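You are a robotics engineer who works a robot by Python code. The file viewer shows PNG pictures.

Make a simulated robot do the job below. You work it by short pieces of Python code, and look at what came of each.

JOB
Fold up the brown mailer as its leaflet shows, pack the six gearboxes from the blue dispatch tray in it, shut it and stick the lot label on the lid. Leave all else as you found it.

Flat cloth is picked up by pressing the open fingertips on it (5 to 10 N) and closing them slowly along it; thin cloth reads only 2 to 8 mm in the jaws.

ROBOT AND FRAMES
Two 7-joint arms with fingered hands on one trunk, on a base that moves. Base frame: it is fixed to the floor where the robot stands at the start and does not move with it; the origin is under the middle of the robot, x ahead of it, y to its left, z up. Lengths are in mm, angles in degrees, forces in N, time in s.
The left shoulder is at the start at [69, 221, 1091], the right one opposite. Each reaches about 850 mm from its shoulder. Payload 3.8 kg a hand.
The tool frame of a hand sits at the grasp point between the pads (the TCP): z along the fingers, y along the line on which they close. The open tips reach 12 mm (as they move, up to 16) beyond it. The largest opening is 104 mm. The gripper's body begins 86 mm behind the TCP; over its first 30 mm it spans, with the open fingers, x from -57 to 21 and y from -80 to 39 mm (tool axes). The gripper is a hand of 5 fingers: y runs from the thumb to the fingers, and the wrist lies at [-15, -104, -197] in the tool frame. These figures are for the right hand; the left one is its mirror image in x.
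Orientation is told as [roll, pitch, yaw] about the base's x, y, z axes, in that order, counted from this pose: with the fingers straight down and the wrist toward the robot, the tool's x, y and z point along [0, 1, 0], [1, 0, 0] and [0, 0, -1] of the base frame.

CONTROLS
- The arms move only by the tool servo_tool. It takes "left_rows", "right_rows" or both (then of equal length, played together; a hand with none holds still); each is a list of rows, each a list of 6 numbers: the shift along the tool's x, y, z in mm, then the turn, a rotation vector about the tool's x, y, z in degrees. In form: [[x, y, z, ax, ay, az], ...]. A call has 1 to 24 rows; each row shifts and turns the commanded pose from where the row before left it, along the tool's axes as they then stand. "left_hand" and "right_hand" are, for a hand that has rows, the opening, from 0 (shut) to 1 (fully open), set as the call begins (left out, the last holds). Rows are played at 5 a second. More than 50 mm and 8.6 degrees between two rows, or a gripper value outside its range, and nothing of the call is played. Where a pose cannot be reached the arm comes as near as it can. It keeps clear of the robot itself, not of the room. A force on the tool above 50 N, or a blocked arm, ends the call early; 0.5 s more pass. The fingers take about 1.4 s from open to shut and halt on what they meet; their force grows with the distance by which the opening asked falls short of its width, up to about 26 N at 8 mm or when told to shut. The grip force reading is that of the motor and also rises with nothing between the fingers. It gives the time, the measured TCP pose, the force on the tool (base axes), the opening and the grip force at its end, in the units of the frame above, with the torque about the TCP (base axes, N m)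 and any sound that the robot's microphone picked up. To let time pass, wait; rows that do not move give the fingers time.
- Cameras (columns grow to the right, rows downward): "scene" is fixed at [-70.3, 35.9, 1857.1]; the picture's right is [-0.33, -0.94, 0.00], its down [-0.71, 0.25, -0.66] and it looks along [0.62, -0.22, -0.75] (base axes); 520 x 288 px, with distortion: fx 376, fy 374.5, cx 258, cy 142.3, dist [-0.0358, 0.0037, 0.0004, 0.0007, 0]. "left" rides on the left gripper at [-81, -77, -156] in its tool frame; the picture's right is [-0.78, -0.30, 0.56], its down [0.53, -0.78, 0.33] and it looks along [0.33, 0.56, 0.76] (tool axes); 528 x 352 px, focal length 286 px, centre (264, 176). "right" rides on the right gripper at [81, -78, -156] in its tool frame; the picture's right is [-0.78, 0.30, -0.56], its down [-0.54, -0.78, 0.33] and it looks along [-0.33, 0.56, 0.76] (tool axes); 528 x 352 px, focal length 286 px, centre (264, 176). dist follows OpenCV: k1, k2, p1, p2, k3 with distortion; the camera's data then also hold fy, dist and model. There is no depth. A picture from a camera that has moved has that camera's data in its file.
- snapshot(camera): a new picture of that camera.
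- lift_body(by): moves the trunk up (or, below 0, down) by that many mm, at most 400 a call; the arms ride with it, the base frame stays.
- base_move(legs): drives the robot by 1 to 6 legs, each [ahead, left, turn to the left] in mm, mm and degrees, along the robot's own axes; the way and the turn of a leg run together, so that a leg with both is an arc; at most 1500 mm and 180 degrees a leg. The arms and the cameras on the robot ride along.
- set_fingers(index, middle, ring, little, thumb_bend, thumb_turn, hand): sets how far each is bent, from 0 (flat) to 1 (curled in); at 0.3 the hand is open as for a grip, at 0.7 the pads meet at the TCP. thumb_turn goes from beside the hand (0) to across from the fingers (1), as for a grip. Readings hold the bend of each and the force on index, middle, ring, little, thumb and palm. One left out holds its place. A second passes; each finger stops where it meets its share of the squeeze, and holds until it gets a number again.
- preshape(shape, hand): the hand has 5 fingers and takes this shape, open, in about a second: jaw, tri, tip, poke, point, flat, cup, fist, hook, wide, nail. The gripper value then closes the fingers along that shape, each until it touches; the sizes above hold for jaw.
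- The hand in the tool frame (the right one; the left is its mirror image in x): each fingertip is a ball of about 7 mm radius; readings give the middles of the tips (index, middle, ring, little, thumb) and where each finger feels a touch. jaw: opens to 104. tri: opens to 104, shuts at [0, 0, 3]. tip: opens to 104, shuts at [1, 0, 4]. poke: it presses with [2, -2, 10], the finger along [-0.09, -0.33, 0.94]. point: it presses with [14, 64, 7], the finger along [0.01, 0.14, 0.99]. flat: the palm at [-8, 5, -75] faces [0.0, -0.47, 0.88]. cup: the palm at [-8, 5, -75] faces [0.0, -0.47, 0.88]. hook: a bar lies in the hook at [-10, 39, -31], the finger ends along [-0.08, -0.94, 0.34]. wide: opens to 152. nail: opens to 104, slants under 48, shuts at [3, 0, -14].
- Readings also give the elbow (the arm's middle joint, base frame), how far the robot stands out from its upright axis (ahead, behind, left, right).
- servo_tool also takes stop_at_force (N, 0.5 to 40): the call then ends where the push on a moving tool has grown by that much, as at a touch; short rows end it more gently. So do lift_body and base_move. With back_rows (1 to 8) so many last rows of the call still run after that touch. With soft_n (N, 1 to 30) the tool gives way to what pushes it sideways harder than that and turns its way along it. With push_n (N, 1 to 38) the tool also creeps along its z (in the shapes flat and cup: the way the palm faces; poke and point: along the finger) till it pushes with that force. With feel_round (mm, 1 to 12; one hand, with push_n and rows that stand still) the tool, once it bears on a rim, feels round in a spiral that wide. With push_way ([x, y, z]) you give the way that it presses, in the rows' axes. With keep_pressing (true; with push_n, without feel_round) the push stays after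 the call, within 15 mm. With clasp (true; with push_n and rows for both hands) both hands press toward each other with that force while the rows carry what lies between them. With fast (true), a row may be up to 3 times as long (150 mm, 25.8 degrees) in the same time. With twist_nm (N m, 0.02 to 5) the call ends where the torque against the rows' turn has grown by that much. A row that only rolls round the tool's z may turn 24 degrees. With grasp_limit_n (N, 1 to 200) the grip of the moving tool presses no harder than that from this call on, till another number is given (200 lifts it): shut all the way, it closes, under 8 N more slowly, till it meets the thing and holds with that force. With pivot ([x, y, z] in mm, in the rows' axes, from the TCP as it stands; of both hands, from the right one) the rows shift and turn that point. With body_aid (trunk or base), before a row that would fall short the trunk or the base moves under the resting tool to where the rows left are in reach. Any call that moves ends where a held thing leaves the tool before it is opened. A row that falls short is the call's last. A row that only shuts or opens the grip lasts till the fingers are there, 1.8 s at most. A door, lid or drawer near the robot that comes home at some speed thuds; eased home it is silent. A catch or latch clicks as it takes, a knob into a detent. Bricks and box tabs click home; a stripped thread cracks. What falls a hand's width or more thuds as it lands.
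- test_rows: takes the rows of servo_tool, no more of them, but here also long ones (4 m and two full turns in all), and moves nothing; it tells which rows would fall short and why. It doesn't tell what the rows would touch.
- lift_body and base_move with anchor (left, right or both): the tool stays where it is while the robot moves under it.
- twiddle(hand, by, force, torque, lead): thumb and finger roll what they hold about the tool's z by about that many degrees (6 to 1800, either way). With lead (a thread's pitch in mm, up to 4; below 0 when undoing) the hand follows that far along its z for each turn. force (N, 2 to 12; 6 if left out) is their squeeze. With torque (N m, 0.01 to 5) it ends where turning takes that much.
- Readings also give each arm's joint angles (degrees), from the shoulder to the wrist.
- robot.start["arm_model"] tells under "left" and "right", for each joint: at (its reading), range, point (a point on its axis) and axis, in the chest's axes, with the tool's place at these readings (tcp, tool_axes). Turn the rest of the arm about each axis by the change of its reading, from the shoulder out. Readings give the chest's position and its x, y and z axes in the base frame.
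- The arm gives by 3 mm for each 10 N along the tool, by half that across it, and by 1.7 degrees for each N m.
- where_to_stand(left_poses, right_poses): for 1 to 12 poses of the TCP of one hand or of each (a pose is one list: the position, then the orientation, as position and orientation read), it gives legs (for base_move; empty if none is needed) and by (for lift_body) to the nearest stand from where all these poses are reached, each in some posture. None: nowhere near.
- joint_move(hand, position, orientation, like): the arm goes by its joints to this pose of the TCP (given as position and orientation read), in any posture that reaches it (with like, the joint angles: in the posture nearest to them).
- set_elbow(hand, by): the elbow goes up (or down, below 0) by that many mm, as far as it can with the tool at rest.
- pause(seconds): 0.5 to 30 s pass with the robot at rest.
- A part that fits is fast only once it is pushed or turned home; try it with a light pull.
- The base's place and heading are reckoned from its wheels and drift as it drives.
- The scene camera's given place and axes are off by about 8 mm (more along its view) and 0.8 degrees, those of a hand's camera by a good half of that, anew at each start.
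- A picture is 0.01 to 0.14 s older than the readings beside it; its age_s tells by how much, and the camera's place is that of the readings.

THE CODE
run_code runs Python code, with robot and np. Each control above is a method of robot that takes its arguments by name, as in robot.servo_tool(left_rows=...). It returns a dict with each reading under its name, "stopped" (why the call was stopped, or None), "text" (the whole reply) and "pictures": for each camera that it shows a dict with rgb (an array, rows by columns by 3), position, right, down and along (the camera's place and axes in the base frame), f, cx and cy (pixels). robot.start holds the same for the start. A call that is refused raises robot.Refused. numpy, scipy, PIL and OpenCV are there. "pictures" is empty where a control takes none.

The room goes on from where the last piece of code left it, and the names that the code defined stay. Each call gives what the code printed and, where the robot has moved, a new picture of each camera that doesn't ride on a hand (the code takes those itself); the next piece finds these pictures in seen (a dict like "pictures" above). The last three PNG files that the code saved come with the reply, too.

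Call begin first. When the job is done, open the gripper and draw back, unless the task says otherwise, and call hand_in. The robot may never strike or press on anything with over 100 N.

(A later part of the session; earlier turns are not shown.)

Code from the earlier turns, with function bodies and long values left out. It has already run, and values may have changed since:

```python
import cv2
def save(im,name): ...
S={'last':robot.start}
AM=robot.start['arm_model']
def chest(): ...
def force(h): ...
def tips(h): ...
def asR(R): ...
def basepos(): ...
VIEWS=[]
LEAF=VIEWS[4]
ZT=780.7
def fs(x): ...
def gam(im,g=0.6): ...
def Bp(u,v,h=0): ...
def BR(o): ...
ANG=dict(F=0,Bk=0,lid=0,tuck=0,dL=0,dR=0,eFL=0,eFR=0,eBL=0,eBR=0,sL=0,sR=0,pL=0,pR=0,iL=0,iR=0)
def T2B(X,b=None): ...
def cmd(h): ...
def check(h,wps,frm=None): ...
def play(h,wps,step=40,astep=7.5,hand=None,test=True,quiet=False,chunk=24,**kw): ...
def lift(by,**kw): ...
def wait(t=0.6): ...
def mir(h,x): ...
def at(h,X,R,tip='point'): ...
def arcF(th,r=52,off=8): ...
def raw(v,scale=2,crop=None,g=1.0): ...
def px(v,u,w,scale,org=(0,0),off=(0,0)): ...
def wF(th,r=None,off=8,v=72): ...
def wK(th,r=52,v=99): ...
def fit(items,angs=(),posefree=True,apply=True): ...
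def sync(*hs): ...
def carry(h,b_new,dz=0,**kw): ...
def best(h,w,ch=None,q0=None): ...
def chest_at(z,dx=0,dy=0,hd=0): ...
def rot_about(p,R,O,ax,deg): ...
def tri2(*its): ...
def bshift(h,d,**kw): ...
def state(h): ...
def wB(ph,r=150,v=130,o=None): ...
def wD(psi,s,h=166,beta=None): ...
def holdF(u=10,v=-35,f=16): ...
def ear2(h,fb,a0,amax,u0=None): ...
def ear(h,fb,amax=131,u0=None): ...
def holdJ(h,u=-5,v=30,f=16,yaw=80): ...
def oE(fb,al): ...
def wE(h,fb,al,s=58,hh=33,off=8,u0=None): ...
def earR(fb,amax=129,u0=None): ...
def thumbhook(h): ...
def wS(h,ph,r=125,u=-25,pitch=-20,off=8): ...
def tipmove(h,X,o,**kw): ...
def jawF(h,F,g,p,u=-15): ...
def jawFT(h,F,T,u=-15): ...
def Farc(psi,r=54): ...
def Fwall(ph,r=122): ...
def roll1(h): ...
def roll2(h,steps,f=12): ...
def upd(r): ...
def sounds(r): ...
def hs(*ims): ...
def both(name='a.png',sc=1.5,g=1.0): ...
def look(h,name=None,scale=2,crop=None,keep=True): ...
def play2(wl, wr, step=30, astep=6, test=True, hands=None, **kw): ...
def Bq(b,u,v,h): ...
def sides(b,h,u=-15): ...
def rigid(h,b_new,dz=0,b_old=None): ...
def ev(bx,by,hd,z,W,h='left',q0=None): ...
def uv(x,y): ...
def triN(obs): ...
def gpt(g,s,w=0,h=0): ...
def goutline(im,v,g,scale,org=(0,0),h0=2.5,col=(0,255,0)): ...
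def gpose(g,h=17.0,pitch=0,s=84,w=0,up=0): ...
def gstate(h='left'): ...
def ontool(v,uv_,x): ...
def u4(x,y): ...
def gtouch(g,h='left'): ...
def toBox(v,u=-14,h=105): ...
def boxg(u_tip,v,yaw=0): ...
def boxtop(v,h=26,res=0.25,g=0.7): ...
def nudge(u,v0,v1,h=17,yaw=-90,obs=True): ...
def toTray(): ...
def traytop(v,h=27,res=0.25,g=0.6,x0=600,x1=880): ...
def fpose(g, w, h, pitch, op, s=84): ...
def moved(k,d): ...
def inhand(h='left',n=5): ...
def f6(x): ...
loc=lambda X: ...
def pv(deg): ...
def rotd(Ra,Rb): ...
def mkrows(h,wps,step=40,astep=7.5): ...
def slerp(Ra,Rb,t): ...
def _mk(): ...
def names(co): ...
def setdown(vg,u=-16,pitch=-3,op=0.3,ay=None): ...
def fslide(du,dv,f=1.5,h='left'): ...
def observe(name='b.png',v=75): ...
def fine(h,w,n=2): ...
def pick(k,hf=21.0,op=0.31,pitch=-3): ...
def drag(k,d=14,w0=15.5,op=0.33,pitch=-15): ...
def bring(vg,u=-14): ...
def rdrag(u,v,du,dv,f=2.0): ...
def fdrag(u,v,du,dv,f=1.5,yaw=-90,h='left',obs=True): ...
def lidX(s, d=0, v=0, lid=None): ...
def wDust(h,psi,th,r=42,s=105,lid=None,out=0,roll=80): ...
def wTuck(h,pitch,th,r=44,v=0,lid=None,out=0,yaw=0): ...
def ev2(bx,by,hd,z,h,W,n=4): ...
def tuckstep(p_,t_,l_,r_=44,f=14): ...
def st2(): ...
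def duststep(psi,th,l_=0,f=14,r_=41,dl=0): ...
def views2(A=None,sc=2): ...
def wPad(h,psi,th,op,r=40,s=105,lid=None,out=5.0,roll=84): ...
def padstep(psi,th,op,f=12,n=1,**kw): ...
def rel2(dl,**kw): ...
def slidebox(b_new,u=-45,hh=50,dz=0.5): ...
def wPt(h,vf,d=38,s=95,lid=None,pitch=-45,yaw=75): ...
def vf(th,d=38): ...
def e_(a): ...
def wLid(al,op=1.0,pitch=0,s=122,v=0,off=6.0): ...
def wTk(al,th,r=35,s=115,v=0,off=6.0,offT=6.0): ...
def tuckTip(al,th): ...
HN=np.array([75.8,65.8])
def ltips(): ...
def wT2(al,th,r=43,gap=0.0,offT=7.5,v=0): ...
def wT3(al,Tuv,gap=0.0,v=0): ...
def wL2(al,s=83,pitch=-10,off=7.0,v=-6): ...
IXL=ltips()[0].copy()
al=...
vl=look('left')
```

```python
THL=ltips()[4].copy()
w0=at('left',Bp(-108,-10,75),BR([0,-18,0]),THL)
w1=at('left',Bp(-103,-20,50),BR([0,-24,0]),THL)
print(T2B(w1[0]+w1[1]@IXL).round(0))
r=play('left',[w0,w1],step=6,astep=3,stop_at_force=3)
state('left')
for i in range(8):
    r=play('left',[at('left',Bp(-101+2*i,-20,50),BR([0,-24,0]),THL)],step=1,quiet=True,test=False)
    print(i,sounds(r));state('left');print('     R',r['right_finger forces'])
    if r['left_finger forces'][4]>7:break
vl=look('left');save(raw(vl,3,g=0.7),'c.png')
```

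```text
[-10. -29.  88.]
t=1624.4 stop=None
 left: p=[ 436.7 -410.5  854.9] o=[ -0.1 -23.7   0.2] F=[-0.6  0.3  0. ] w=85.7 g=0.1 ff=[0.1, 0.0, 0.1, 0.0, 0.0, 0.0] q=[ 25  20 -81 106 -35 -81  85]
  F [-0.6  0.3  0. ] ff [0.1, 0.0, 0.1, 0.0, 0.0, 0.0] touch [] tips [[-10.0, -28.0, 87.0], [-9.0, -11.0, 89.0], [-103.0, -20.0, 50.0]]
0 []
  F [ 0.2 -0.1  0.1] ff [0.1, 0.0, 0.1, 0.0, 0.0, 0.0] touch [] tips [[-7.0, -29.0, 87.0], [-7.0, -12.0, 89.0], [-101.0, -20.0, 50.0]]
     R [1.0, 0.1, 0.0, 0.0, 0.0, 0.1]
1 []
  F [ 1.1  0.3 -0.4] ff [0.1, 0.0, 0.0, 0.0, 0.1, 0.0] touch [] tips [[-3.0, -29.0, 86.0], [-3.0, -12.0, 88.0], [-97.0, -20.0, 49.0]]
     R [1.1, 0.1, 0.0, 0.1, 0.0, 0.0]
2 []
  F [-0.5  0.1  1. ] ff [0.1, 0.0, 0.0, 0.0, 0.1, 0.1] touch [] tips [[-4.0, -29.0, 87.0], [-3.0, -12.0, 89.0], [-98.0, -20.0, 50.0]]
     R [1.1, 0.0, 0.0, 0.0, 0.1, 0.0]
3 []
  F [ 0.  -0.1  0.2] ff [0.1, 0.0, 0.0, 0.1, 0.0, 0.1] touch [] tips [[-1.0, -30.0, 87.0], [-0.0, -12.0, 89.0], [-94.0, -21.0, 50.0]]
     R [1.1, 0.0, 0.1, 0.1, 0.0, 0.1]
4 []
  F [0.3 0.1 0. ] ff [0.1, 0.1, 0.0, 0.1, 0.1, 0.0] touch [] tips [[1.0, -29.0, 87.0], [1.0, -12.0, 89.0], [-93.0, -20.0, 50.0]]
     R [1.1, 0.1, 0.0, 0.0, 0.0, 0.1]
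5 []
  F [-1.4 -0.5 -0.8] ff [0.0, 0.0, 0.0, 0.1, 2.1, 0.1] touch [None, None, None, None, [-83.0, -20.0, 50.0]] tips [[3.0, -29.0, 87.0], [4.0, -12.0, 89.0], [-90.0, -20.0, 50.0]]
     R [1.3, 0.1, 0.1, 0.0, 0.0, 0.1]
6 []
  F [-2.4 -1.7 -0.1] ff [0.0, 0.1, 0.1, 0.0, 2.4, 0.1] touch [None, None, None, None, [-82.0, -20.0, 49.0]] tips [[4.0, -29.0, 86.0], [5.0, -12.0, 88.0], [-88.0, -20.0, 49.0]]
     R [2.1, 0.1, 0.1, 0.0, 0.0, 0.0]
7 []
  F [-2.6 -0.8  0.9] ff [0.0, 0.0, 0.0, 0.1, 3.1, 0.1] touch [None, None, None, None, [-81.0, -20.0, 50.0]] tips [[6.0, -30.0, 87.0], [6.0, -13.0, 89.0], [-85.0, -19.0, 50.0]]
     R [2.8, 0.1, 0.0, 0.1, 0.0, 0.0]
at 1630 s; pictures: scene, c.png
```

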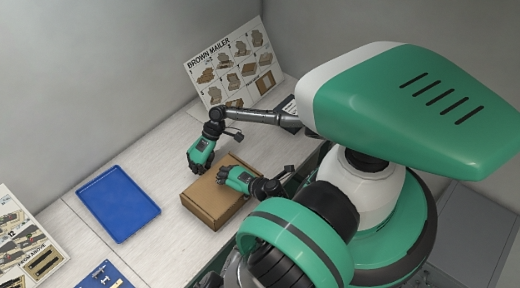

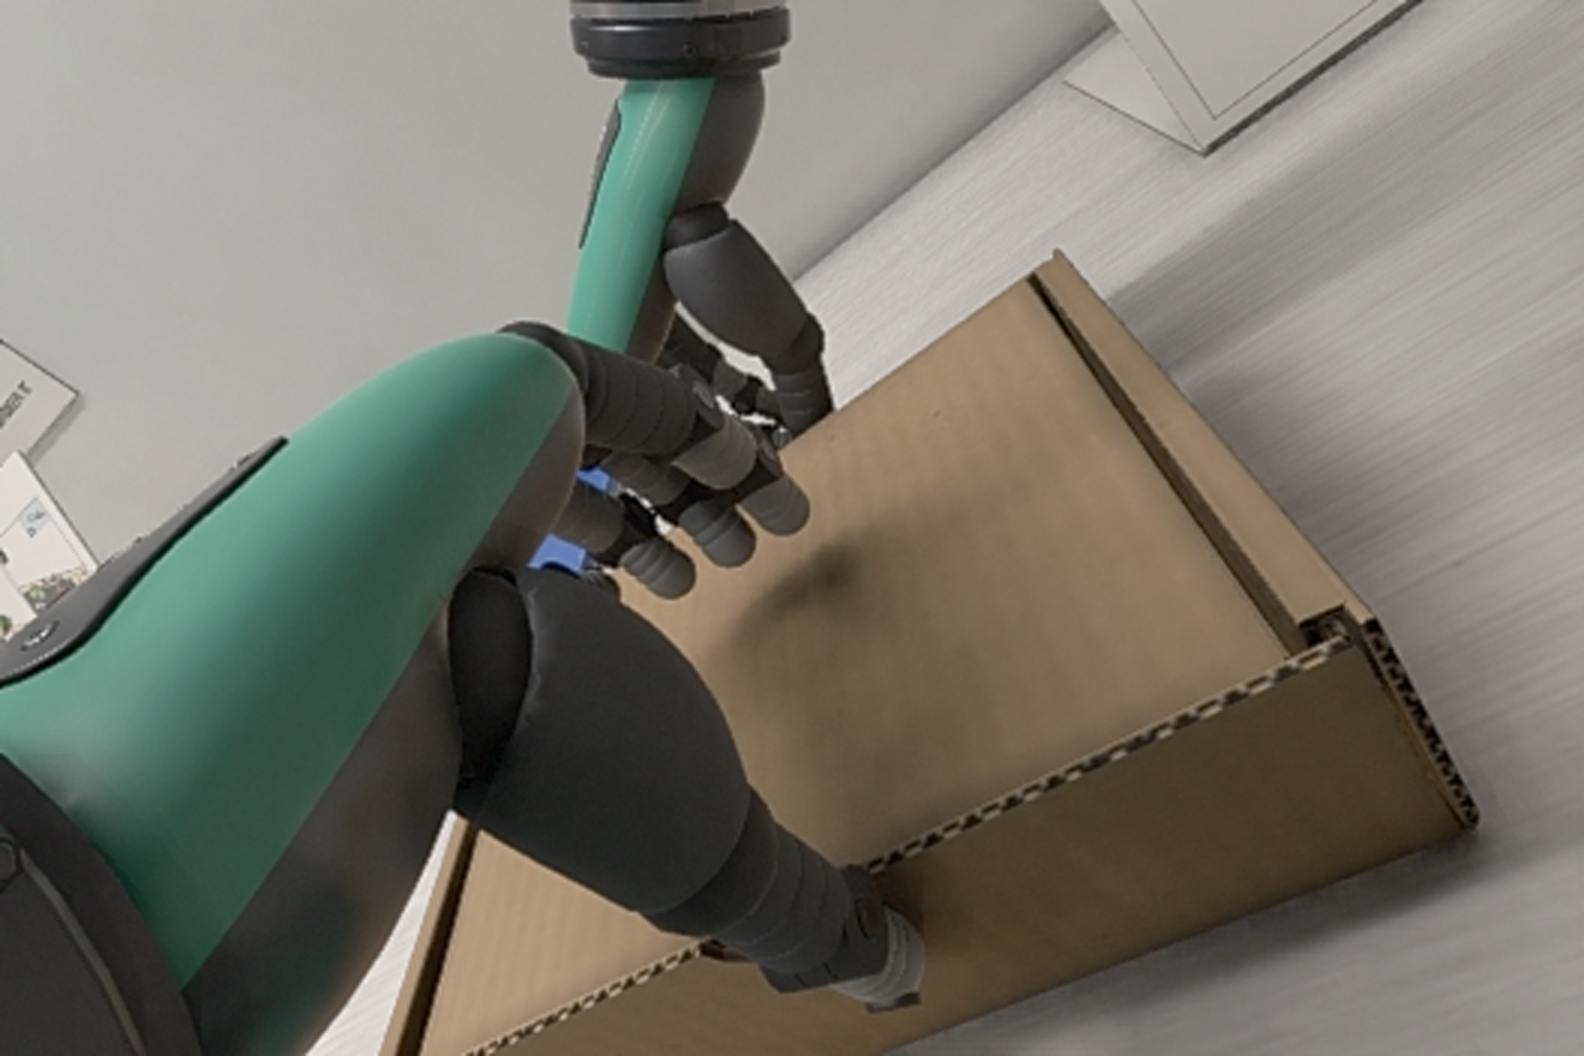

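```python
for u in (-85,-83.5,-82,-80.5,-79):
    r=play('left',[at('left',Bp(u,-20,50),BR([0,-24,0]),THL)],step=1,quiet=True,test=False)
    print(u,sounds(r));state('left');print('     R',r['right_finger forces'],T2B(tips('right'))[0].round(1))
    if r['left_finger forces'][4]>6:break
v1=look('left')
for u in (-86,-89,-92,-96):
    r=play('left',[at('left',Bp(u,-20,50),BR([0,-24,0]),THL)],step=1,quiet=True,test=False);r=wait(0.5)
    print(u,sounds(r));state('left');print('     R',r['right_finger forces'])
vl=look('left');save(hs(raw(v1,3,crop=(264,50,528,352),g=0.7),raw(vl,3,crop=(264,50,528,352),g=0.7)),'c.png')
```

```text
-85 []
  F [-2.9 -1.1  0.5] ff [0.0, 0.0, 0.0, 0.0, 3.4, 0.0] touch [None, None, None, None, [-78.0, -18.0, 50.0]] tips [[8.0, -29.0, 87.0], [9.0, -12.0, 88.0], [-84.0, -18.0, 50.0]]
     R [2.7, 0.0, 0.0, 0.0, 0.0, 0.1] [84.6 -6.1 35.6]
-83.5 []
  F [-5.2 -1.4 -0.7] ff [0.0, 0.0, 0.1, 0.1, 4.7, 0.1] touch [None, None, None, None, [-80.0, -17.0, 49.0]] tips [[7.0, -28.0, 85.0], [8.0, -11.0, 87.0], [-85.0, -17.0, 49.0]]
     R [4.1, 0.1, 0.0, 0.0, 0.0, 0.0] [85.5 -6.3 36. ]
-82 []
  F [-5.3 -0.2 -0.8] ff [0.0, 0.1, 0.0, 0.1, 5.1, 0.0] touch [None, None, None, None, [-79.0, -17.0, 52.0]] tips [[9.0, -29.0, 87.0], [10.0, -12.0, 88.0], [-85.0, -17.0, 50.0]]
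     R [4.3, 0.1, 0.0, 0.1, 0.0, 0.0] [85.5 -6.4 36.1]
-80.5 []
  F [-7.1 -0.2  0.3] ff [0.0, 0.0, 0.0, 0.1, 7.7, 0.1] touch [None, None, None, None, [-78.0, -18.0, 49.0]] tips [[11.0, -30.0, 86.0], [12.0, -13.0, 87.0], [-83.0, -17.0, 49.0]]
     R [6.5, 0.0, 0.0, 0.0, 0.0, 0.0] [86.  -6.5 36.2]
-86 []
  F [-2.2  0.3 -0.7] ff [0.0, 0.0, 0.1, 0.0, 2.9, 0.0] touch [None, None, None, None, [-80.0, -18.0, 51.0]] tips [[7.0, -29.0, 87.0], [7.0, -11.0, 89.0], [-85.0, -18.0, 50.0]]
     R [3.2, 0.0, 0.0, 0.0, 0.0, 0.0]
-89 []
  F [-0.9  0.5 -0.8] ff [0.0, 0.1, 0.1, 0.0, 1.0, 0.0] touch [None, None, None, None, [-79.0, -18.0, 50.0]] tips [[5.0, -29.0, 86.0], [5.0, -11.0, 88.0], [-87.0, -17.0, 50.0]]
     R [2.0, 0.1, 0.1, 0.0, 0.0, 0.0]
-92 []
  F [-0.  -0.4  0.6] ff [0.0, 0.0, 0.0, 0.0, 0.1, 0.0] touch [] tips [[2.0, -28.0, 88.0], [3.0, -11.0, 90.0], [-90.0, -18.0, 51.0]]
     R [1.3, 0.1, 0.0, 0.0, 0.0, 0.0]
-96 []
  F [ 0.6  0.2 -0.1] ff [0.1, 0.0, 0.1, 0.1, 0.1, 0.0] touch [] tips [[-1.0, -28.0, 87.0], [-0.0, -11.0, 88.0], [-95.0, -20.0, 49.0]]
     R [1.1, 0.0, 0.1, 0.0, 0.0, 0.0]
at 1641 s; pictures: scene, c.png
```

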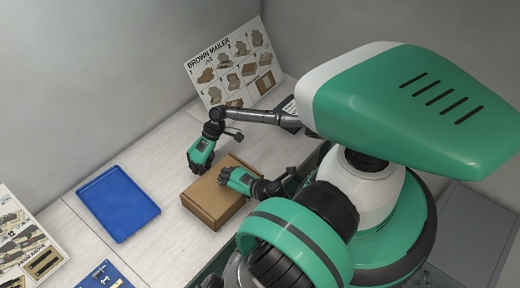

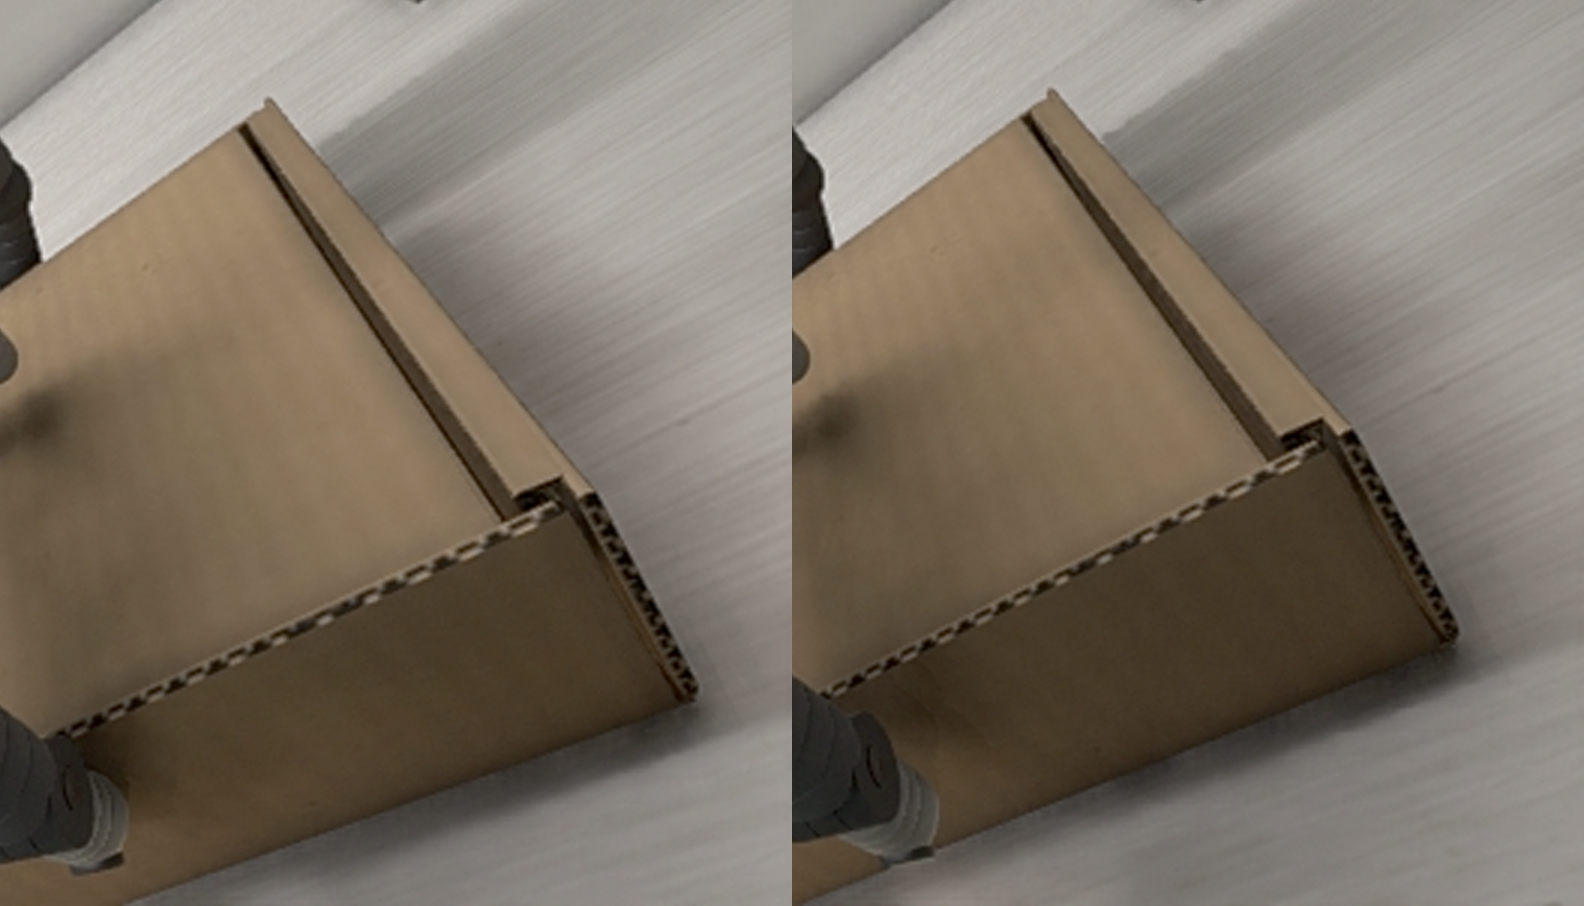

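```python
sync()
p,R=cmd('right')
r=play('right',[(Bp(104,-12,45),BR([0,0,90])),(Bp(110,-30,130),BR([0,0,90])),(Bp(60,-200,190),BR([0,0,70]))],step=20,stop_at_force=5)
p,R=cmd('left')
r=play('left',[(p+np.array([-10,0,10]),R),(Bp(-60,30,170),BR([0,-5,0])),(Bp(-20,110,200),BR([0,0,0]))],step=20,stop_at_force=5)
ANG.update(F=89.5,Bk=90.5,lid=90.5,tuck=90,dL=90,dR=90)
vl,vr,vs=views2()
```

```text
t=1653.8 stop=None
 right: p=[ 547.2 -588.1  969.9] o=[ 0.   0.  69.9] F=[-0.2 -0.3  0.4] w=0.1 g=13.6 ff=[0.1, 0.0, 0.1, 0.0, 0.1, 0.1] q=[ 31  44 -23  94  79 -80 -48]
t=1662.5 stop=None
 left: p=[ 465.2 -280.1  981.2] o=[ 0.3 -0.3 -0.4] F=[0.1 0.6 1.3] w=85.9 g=0.0 ff=[0.0, 0.1, 0.1, 0.0, 0.1, 0.1] q=[ 31  36 -50 129  16 -94  58]
at 1663 s; pictures: scene, a.png, b.png
```

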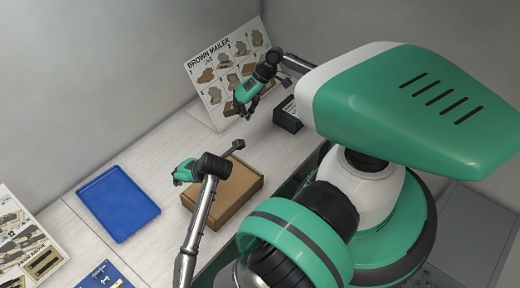

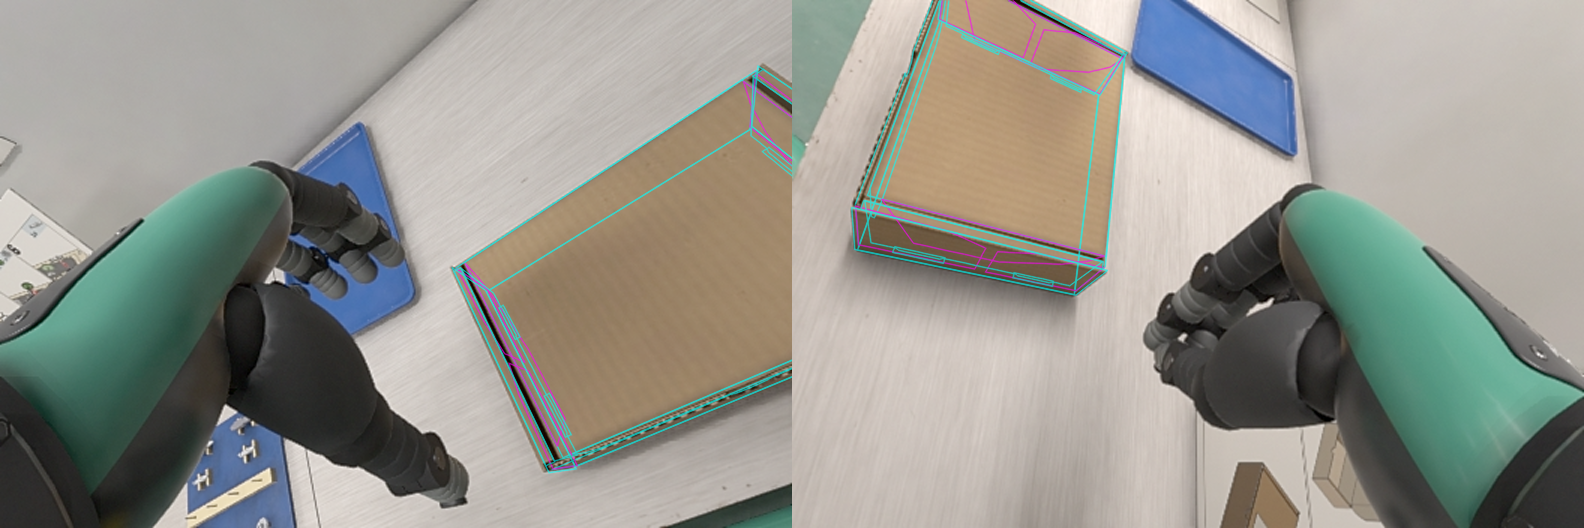

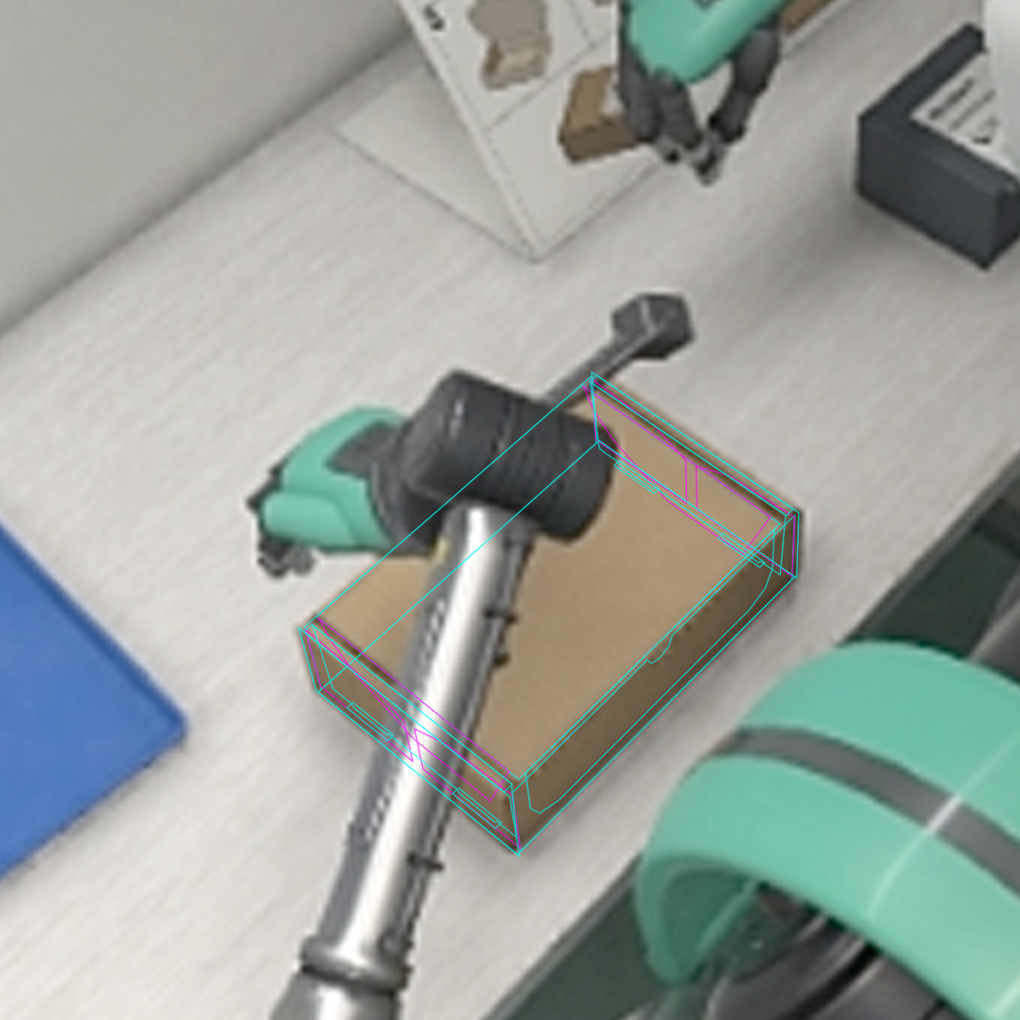

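```python
W=[(np.array([520,-660,ZT+230]),asR([0,0,30])),(np.array([480,-800,ZT+220]),asR([0,0,0]))]
print(check('right',W))
r=play('right',W,step=30)
v=look('right');print(v['id']);save(raw(v,3,g=1),'a.png')
save(raw(LEAF,3),'b.png')
```

```text
(True, 'every row is in reach\nright fingertips at the last pose, as now bent (base frame): [[828.0, -420.0, 996.0], [837.0, -436.0, 997.0], [847.0, -450.0, 1000.0], [856.0, -462.0, 1012.0], [827.0, -430.0, 998.0]]')
t=1665.2 stop=None
 right: p=[ 478.8 -799.5 1002.1] o=[0.4 0.  0. ] F=[0.2 0.3 0.6] w=0.1 g=14.3 ff=[0.1, 0.0, 0.0, 0.1, 0.0, 0.1] q=[-20  56  27 116  57 -68  10]
316
at 1665 s; pictures: scene, a.png, b.png
```

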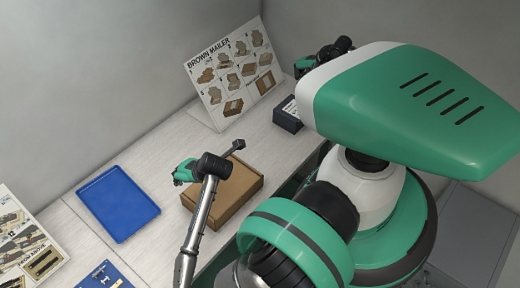

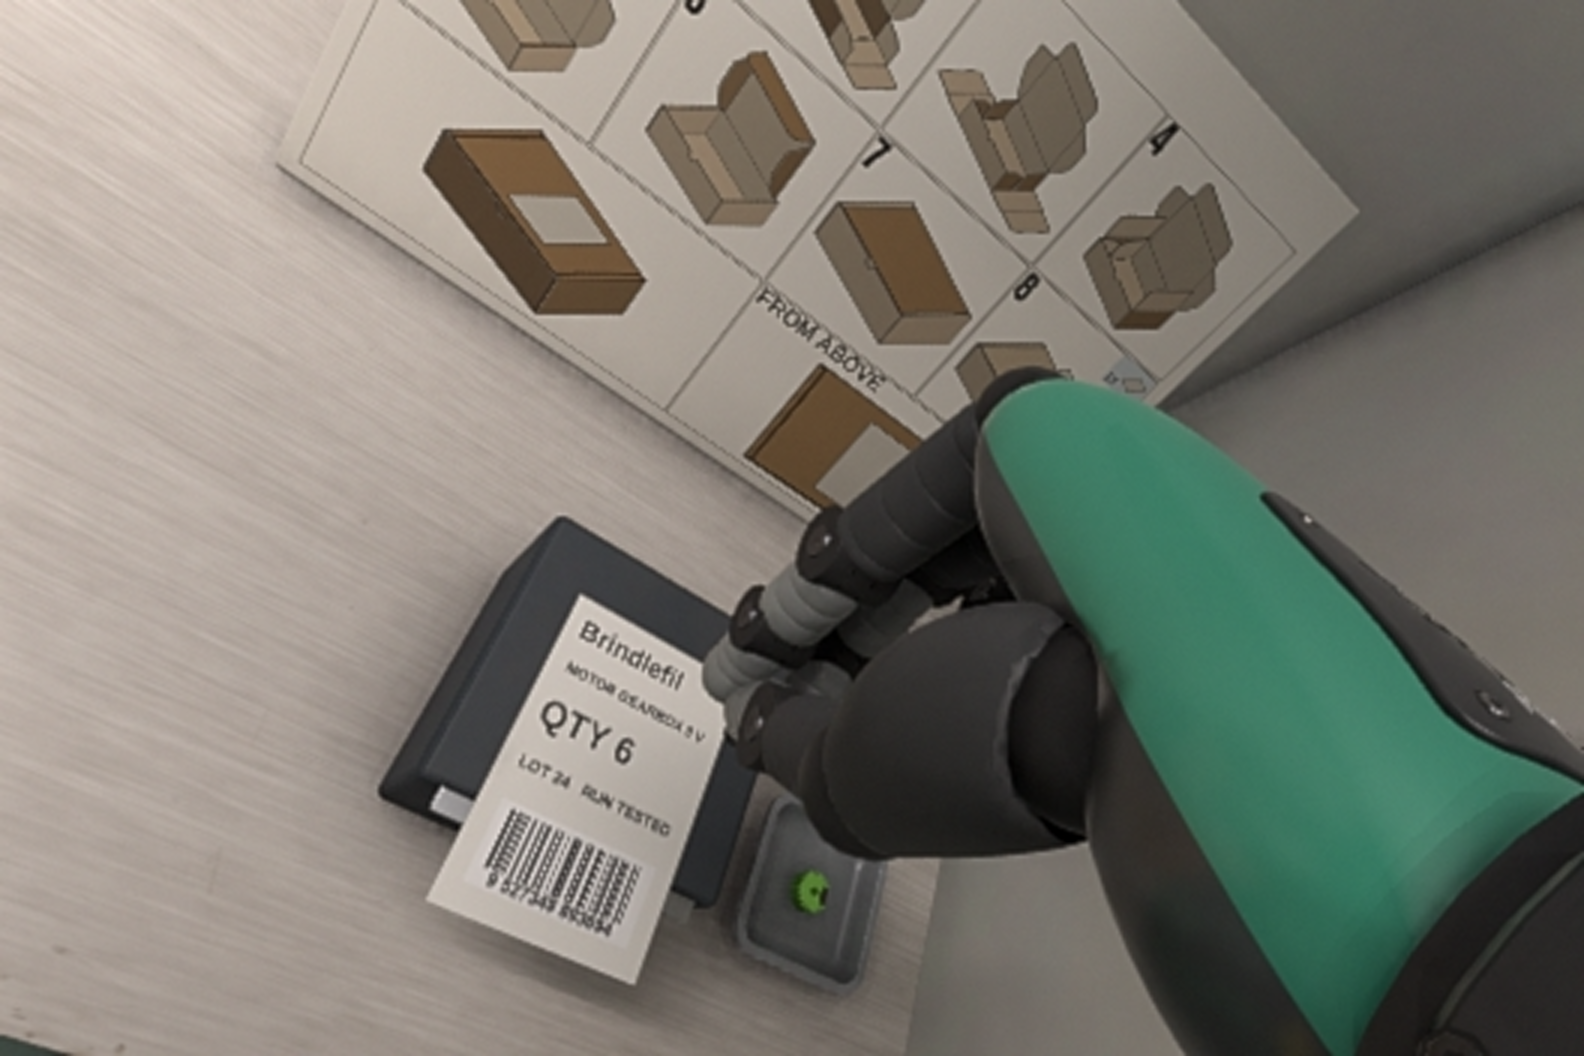

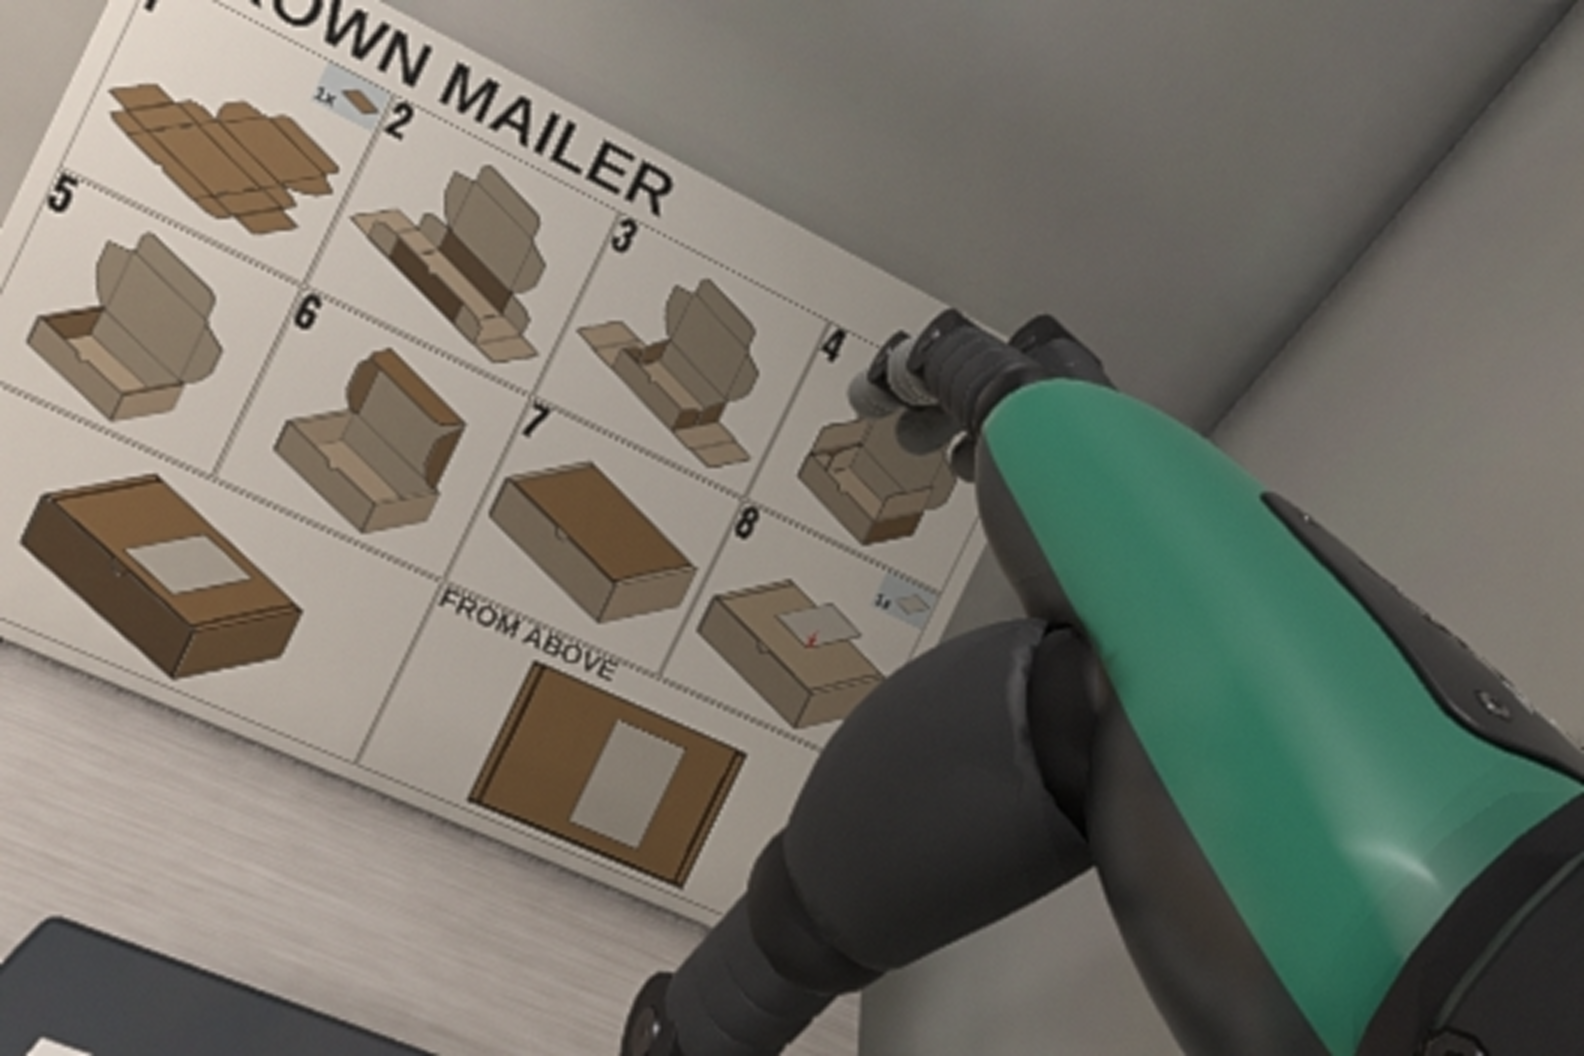

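```python
vA=VIEWS[316]
W=[(np.array([500,-880,ZT+170]),asR([0,0,-5]))]
print(check('right',W))
r=play('right',W,step=30);vB=look('right');save(raw(vB,3),'a.png')
W=[(np.array([580,-890,ZT+160]),asR([0,-15,-10]))]
print(check('right',W))
r=play('right',W,step=30);vC=look('right');save(raw(vC,3),'b.png');print(vB['id'],vC['id'])
```

```text
(True, 'every row is in reach\nright fingertips at the last pose, as now bent (base frame): [[888.0, -478.0, 946.0], [895.0, -494.0, 947.0], [904.0, -509.0, 950.0], [912.0, -522.0, 962.0], [886.0, -488.0, 948.0]]')
t=1666.7 stop=None
 right: p=[ 499.3 -880.1  951.8] o=[ 0.1  0.1 -4.9] F=[-0.1 -0.8  0.6] w=0.1 g=13.9 ff=[0.1, 0.0, 0.0, 0.0, 0.1, 0.0] q=[-15  57  22  99  58 -59   1]
(True, 'every row is in reach\nright fingertips at the last pose, as now bent (base frame): [[963.0, -444.0, 937.0], [969.0, -461.0, 938.0], [975.0, -477.0, 941.0], [980.0, -491.0, 953.0], [960.0, -454.0, 937.0]]')
t=1667.6 stop=None
 right: p=[ 580.8 -888.9  942.2] o=[  0.2 -14.8 -10. ] F=[ 0.5  0.2 -0.8] w=0.1 g=14.0 ff=[0.1, 0.0, 0.0, 0.1, 0.1, 0.0] q=[ -1  50  11  89  47 -43   5]
317 318
at 1668 s; pictures: scene, a.png, b.png
```

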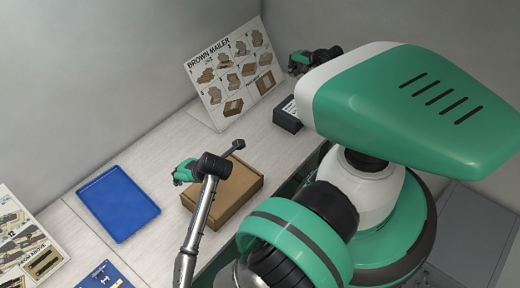

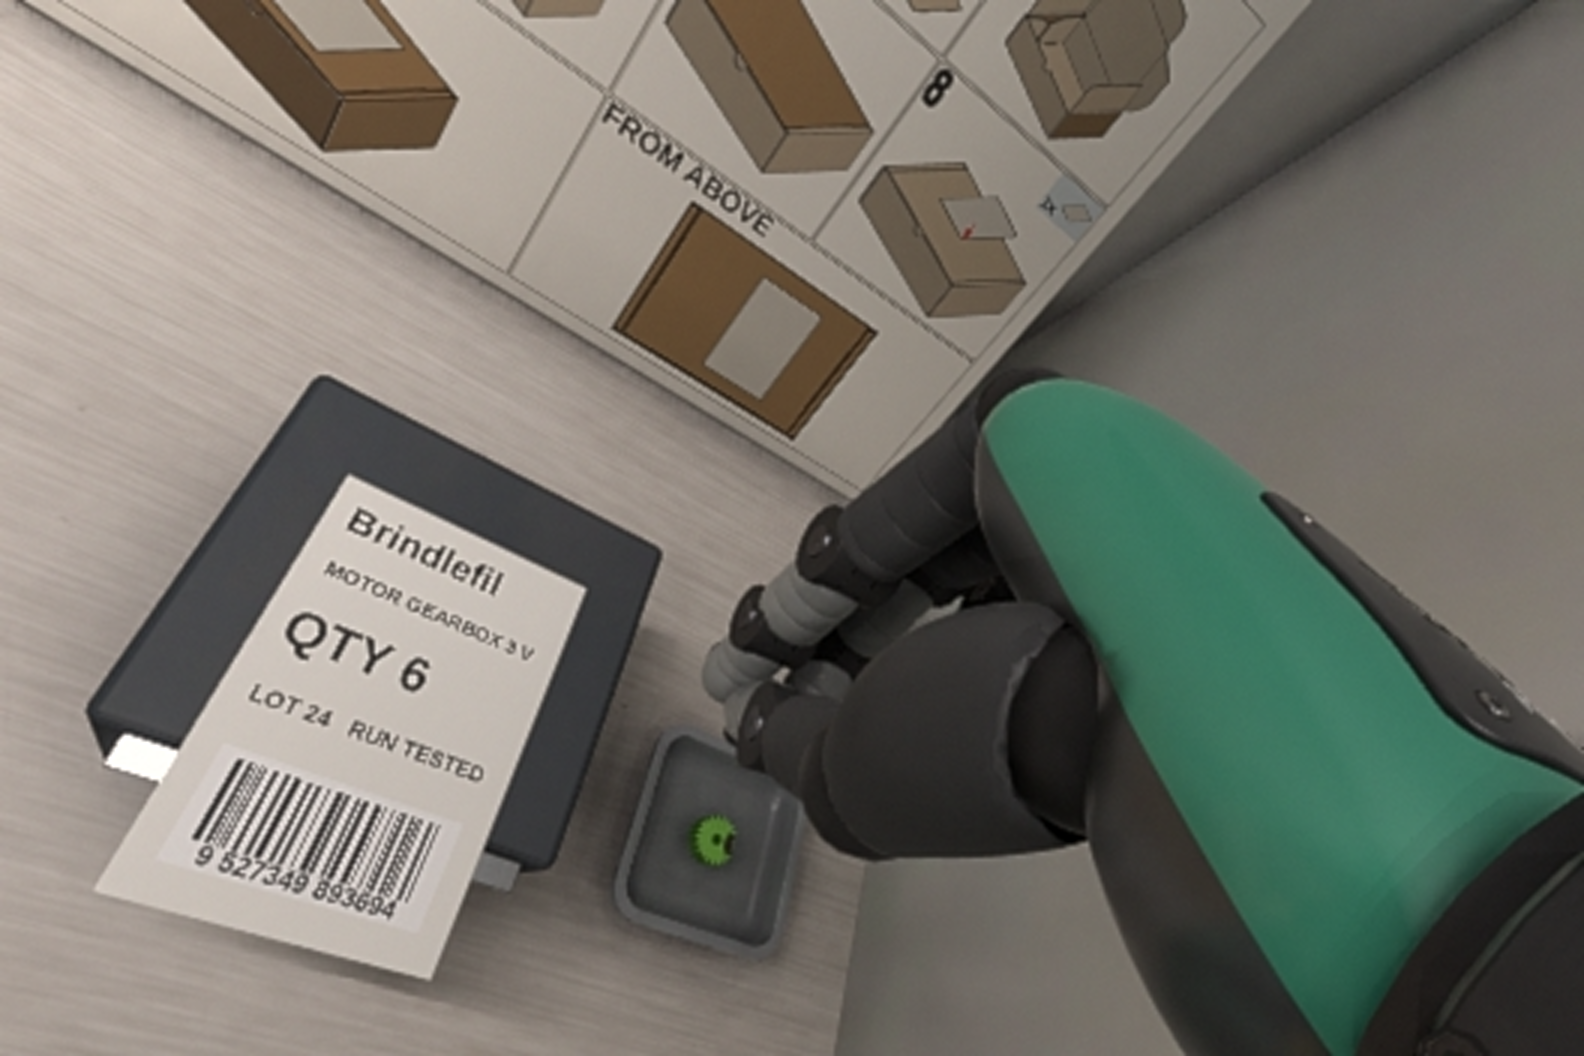

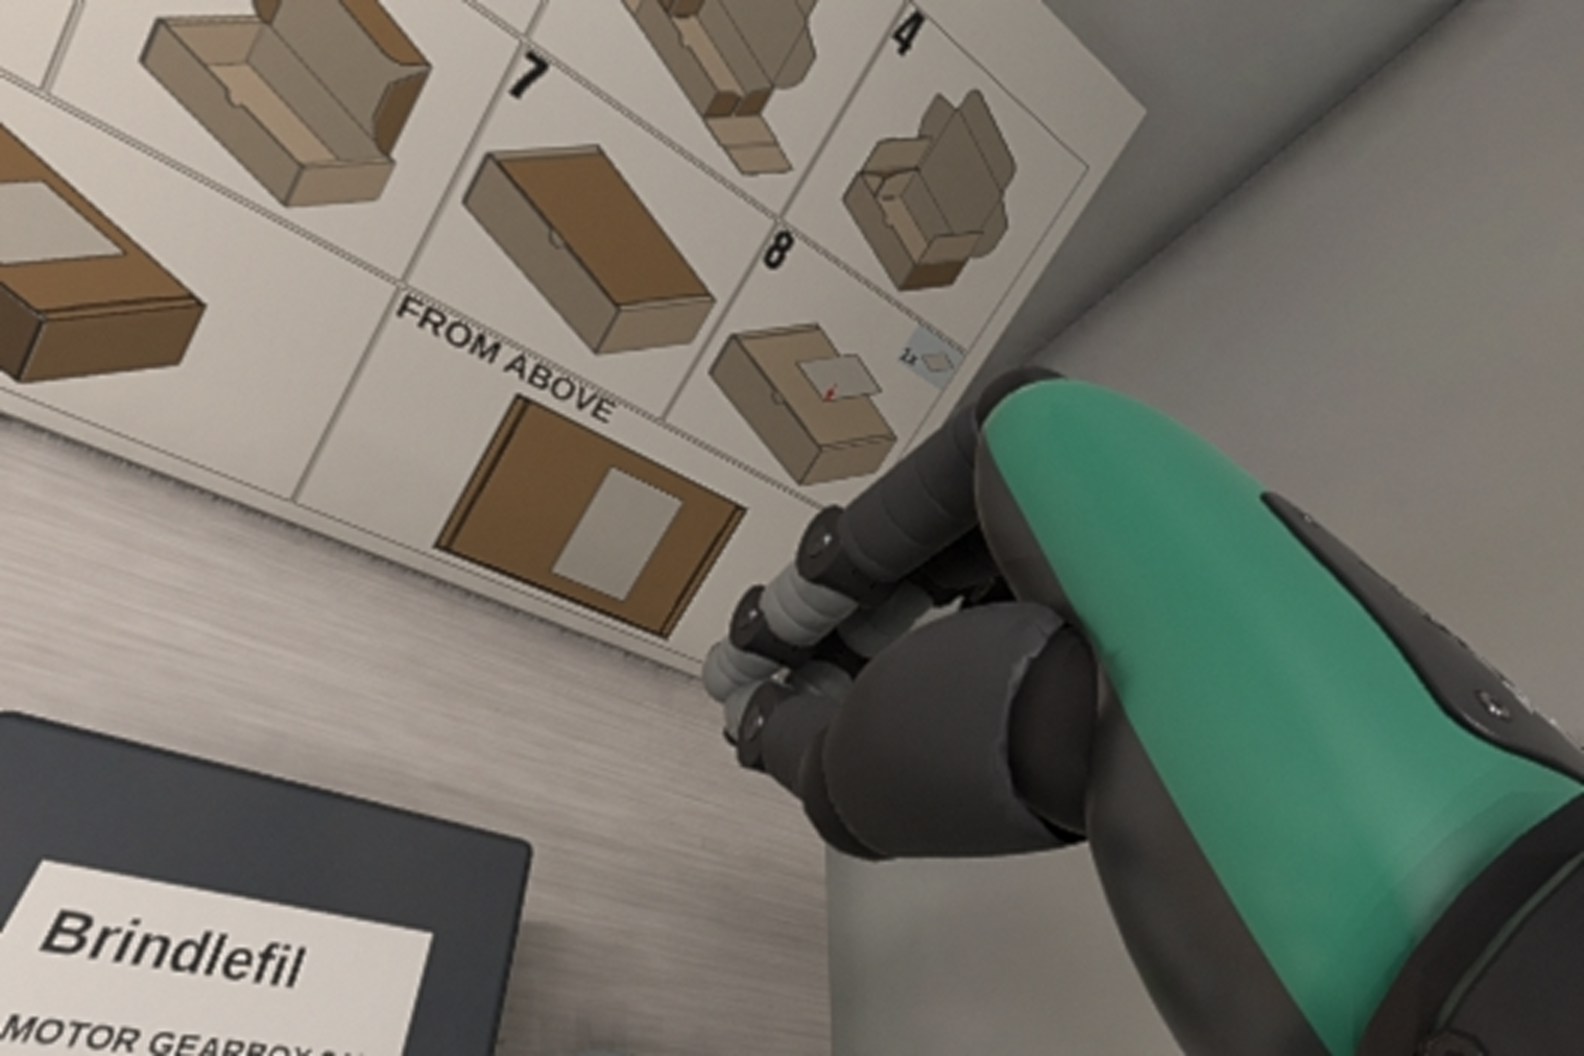

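```python
def p3(x,y):return ((x+.5)/3-.5,(y+.5)/3-.5)
LC={'BL':[(vA,p3(581,594)),(vB,p3(349,473)),(vC,p3(42,859))],'BR':[(vB,p3(587,588)),(vC,p3(433,934))],
    'FL':[(vA,p3(427,899)),(vB,p3(95,888))],'FR':[(vA,p3(635,984)),(vB,p3(431,980))],
    'dBL':[(vA,p3(562,515)),(vB,p3(322,373)),(vC,p3(5,710))],'dBR':[(vB,p3(664,549)),(vC,p3(533,843))],
    'dFL':[(vA,p3(421,771)),(vB,p3(86,709))],'dFR':[(vA,p3(713,907)),(vB,p3(553,868))],
    'barL':[(vA,p3(430,808)),(vB,p3(103,763))],'barR':[(vA,p3(690,922)),(vB,p3(512,891))]}
LP={}
for k,o in LC.items():
    X,e=triN(o);LP[k]=X;print(k,X.round(1),'h',round(X[2]-ZT,1),'err',round(e,1))
print(np.linalg.norm(LP['BL']-LP['BR']),np.linalg.norm(LP['FL']-LP['FR']),np.linalg.norm(LP['BL']-LP['FL']),np.linalg.norm(LP['BR']-LP['FR']))
ims=[]
for v,box in [(vC,[(518,394),(746,509),(667,638),(435,547)]),(vB,[(693,202),(877,332),(793,439),(613,327)]),(LEAF,[(537,662),(745,755),(682,887),(469,800)])]:
    src=np.array([p3(*q) for q in box],np.float32);dst=np.array([[0,0],[232,0],[232,156],[0,156]],np.float32)*2+30
    H_=cv2.getPerspectiveTransform(src,dst);im=cv2.warpPerspective(np.asarray(v['rgb']).astype(np.uint8),H_,(524,372),flags=cv2.INTER_CUBIC);ims.append(gam(im,0.7))
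    g=im.astype(float).min(2);sub=g[50:325,70:460];thr=(np.percentile(sub,10)+np.percentile(sub,92))/2
    m=(sub>thr).astype(np.uint8);n,lab,st,ce=cv2.connectedComponentsWithStats(m);i=1+np.argmax(st[1:,4])
    rc=cv2.minAreaRect(np.argwhere(lab==i)[:,::-1].astype(np.float32));print('label centre right,down',(rc[0][0]+70-30)/2-116,(rc[0][1]+50-30)/2-78,'size',np.array(rc[1])/2,rc[2])
save(hs(*ims),'a.png')
```

```text
BL [ 545.7 -782.3  856.3] h 75.6 err 0.4
BR [ 547.5 -859.   852.5] h 71.8 err 0.2
FL [ 432.2 -783.7  856.9] h 76.2 err 0.1
FR [ 432.4 -858.4  859. ] h 78.3 err 0.3
dBL [ 573.2 -762.1  851.2] h 70.5 err 0.7
dBR [ 575.1 -879.7  849.6] h 68.9 err 0.3
dFL [ 464.5 -762.9  858.2] h 77.5 err 0.2
dFR [ 466.1 -880.6  851.8] h 71.1 err 0.1
barL [ 455.8 -771.4  855.8] h 75.1 err 0.2
barR [ 456.4 -869.   861.5] h 80.8 err 0.2
76.83062662387465 74.75393703069027 113.58572835787776 115.34175237459071
label centre right,down 19.249984741210938 0.24999237060546875 size [ 74.5 115.5] 0.0
label centre right,down 19.75 0.75 size [ 74.5 115.5] -0.0
label centre right,down 18.249984741210938 -7.62939453125e-06 size [ 75.5 117. ] 0.0
at 1668 s; pictures: a.png
```

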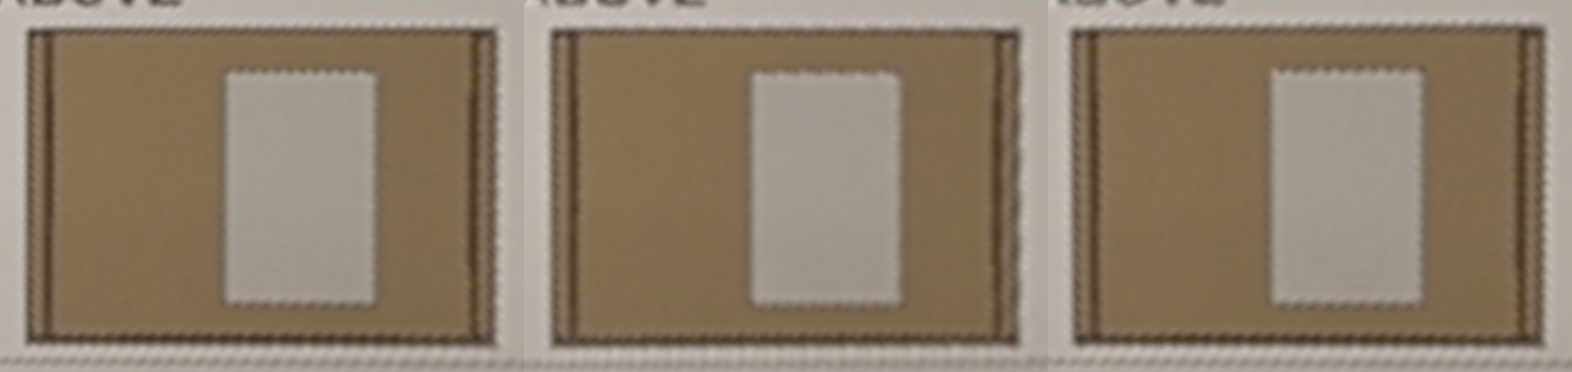

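```python
bp=basepos();print(bp,chest()[0],S['last']['trunk travel left (down, up)'],S['last']['stands out'])
print(AM['right']['range'])
def WL(pt1,pt2):
    return [(np.array([444,-821,ZT+75]),asR([0,pt1,0])),(np.array([400,-821,ZT+130]),asR([0,pt1,0])),(Bp(-46,-19,110),asR([0,pt2,0]))]
for bx in (60,0,-60,-100):
  for by,hd in ((-368,0),(-430,0),(-368,-15)):
    print(bx,by,hd,[(z,ev2(bx,by,hd,z,'right',WL(-68,-65),n=3)) for z in (1280,1180,1080)])
```

```text
[  64.8 -367.7    0.7] [  42.  -369.1 1281.2] [-352.0, 104.0] [548.0, 387.0, 443.0, 588.0]
[[-66.0, 170.0], [-23.0, 147.0], [-147.0, 147.0], [2.0, 144.0], [-164.0, 164.0], [-115.0, 115.0], [-172.0, 172.0]]
60 -368 0 [(1280, [39, 25, 36]), (1180, [29, 29, 23]), (1080, [18, 13, 4])]
60 -430 0 [(1280, [37, 21, 35]), (1180, [28, 21, 31]), (1080, [14, 3, 13])]
60 -368 -15 [(1280, [61, 45, 45]), (1180, [47, 32, 29]), (1080, [26, 15, 11])]
0 -368 0 [(1280, [52, 33, 39]), (1180, [37, 29, 28]), (1080, [27, 16, 10])]
0 -430 0 [(1280, [48, 32, 39]), (1180, [36, 23, 36]), (1080, [19, 7, 18])]
0 -368 -15 [(1280, [55, 58, 40]), (1180, [54, 38, 36]), (1080, [33, 20, 18])]
-60 -368 0 [(1280, [55, 46, 45]), (1180, [50, 35, 36]), (1080, [34, 22, 17])]
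-60 -430 0 [(1280, [54, 44, 36]), (1180, [47, 31, 41]), (1080, [26, 13, 25])]
-60 -368 -15 [(1280, [38, 62, 34]), (1180, [64, 46, 41]), (1080, [41, 28, 27])]
-100 -368 0 [(1280, [45, 56, 43]), (1180, [59, 44, 42]), (1080, [40, 26, 23])]
-100 -430 0 [(1280, [53, 53, 32]), (1180, [53, 36, 40]), (1080, [32, 18, 31])]
-100 -368 -15 [(1280, [9, 60, 28]), (1180, [70, 53, 38]), (1080, [48, 34, 34])]
at 1668 s; pictures: none, as the robot has not moved
```

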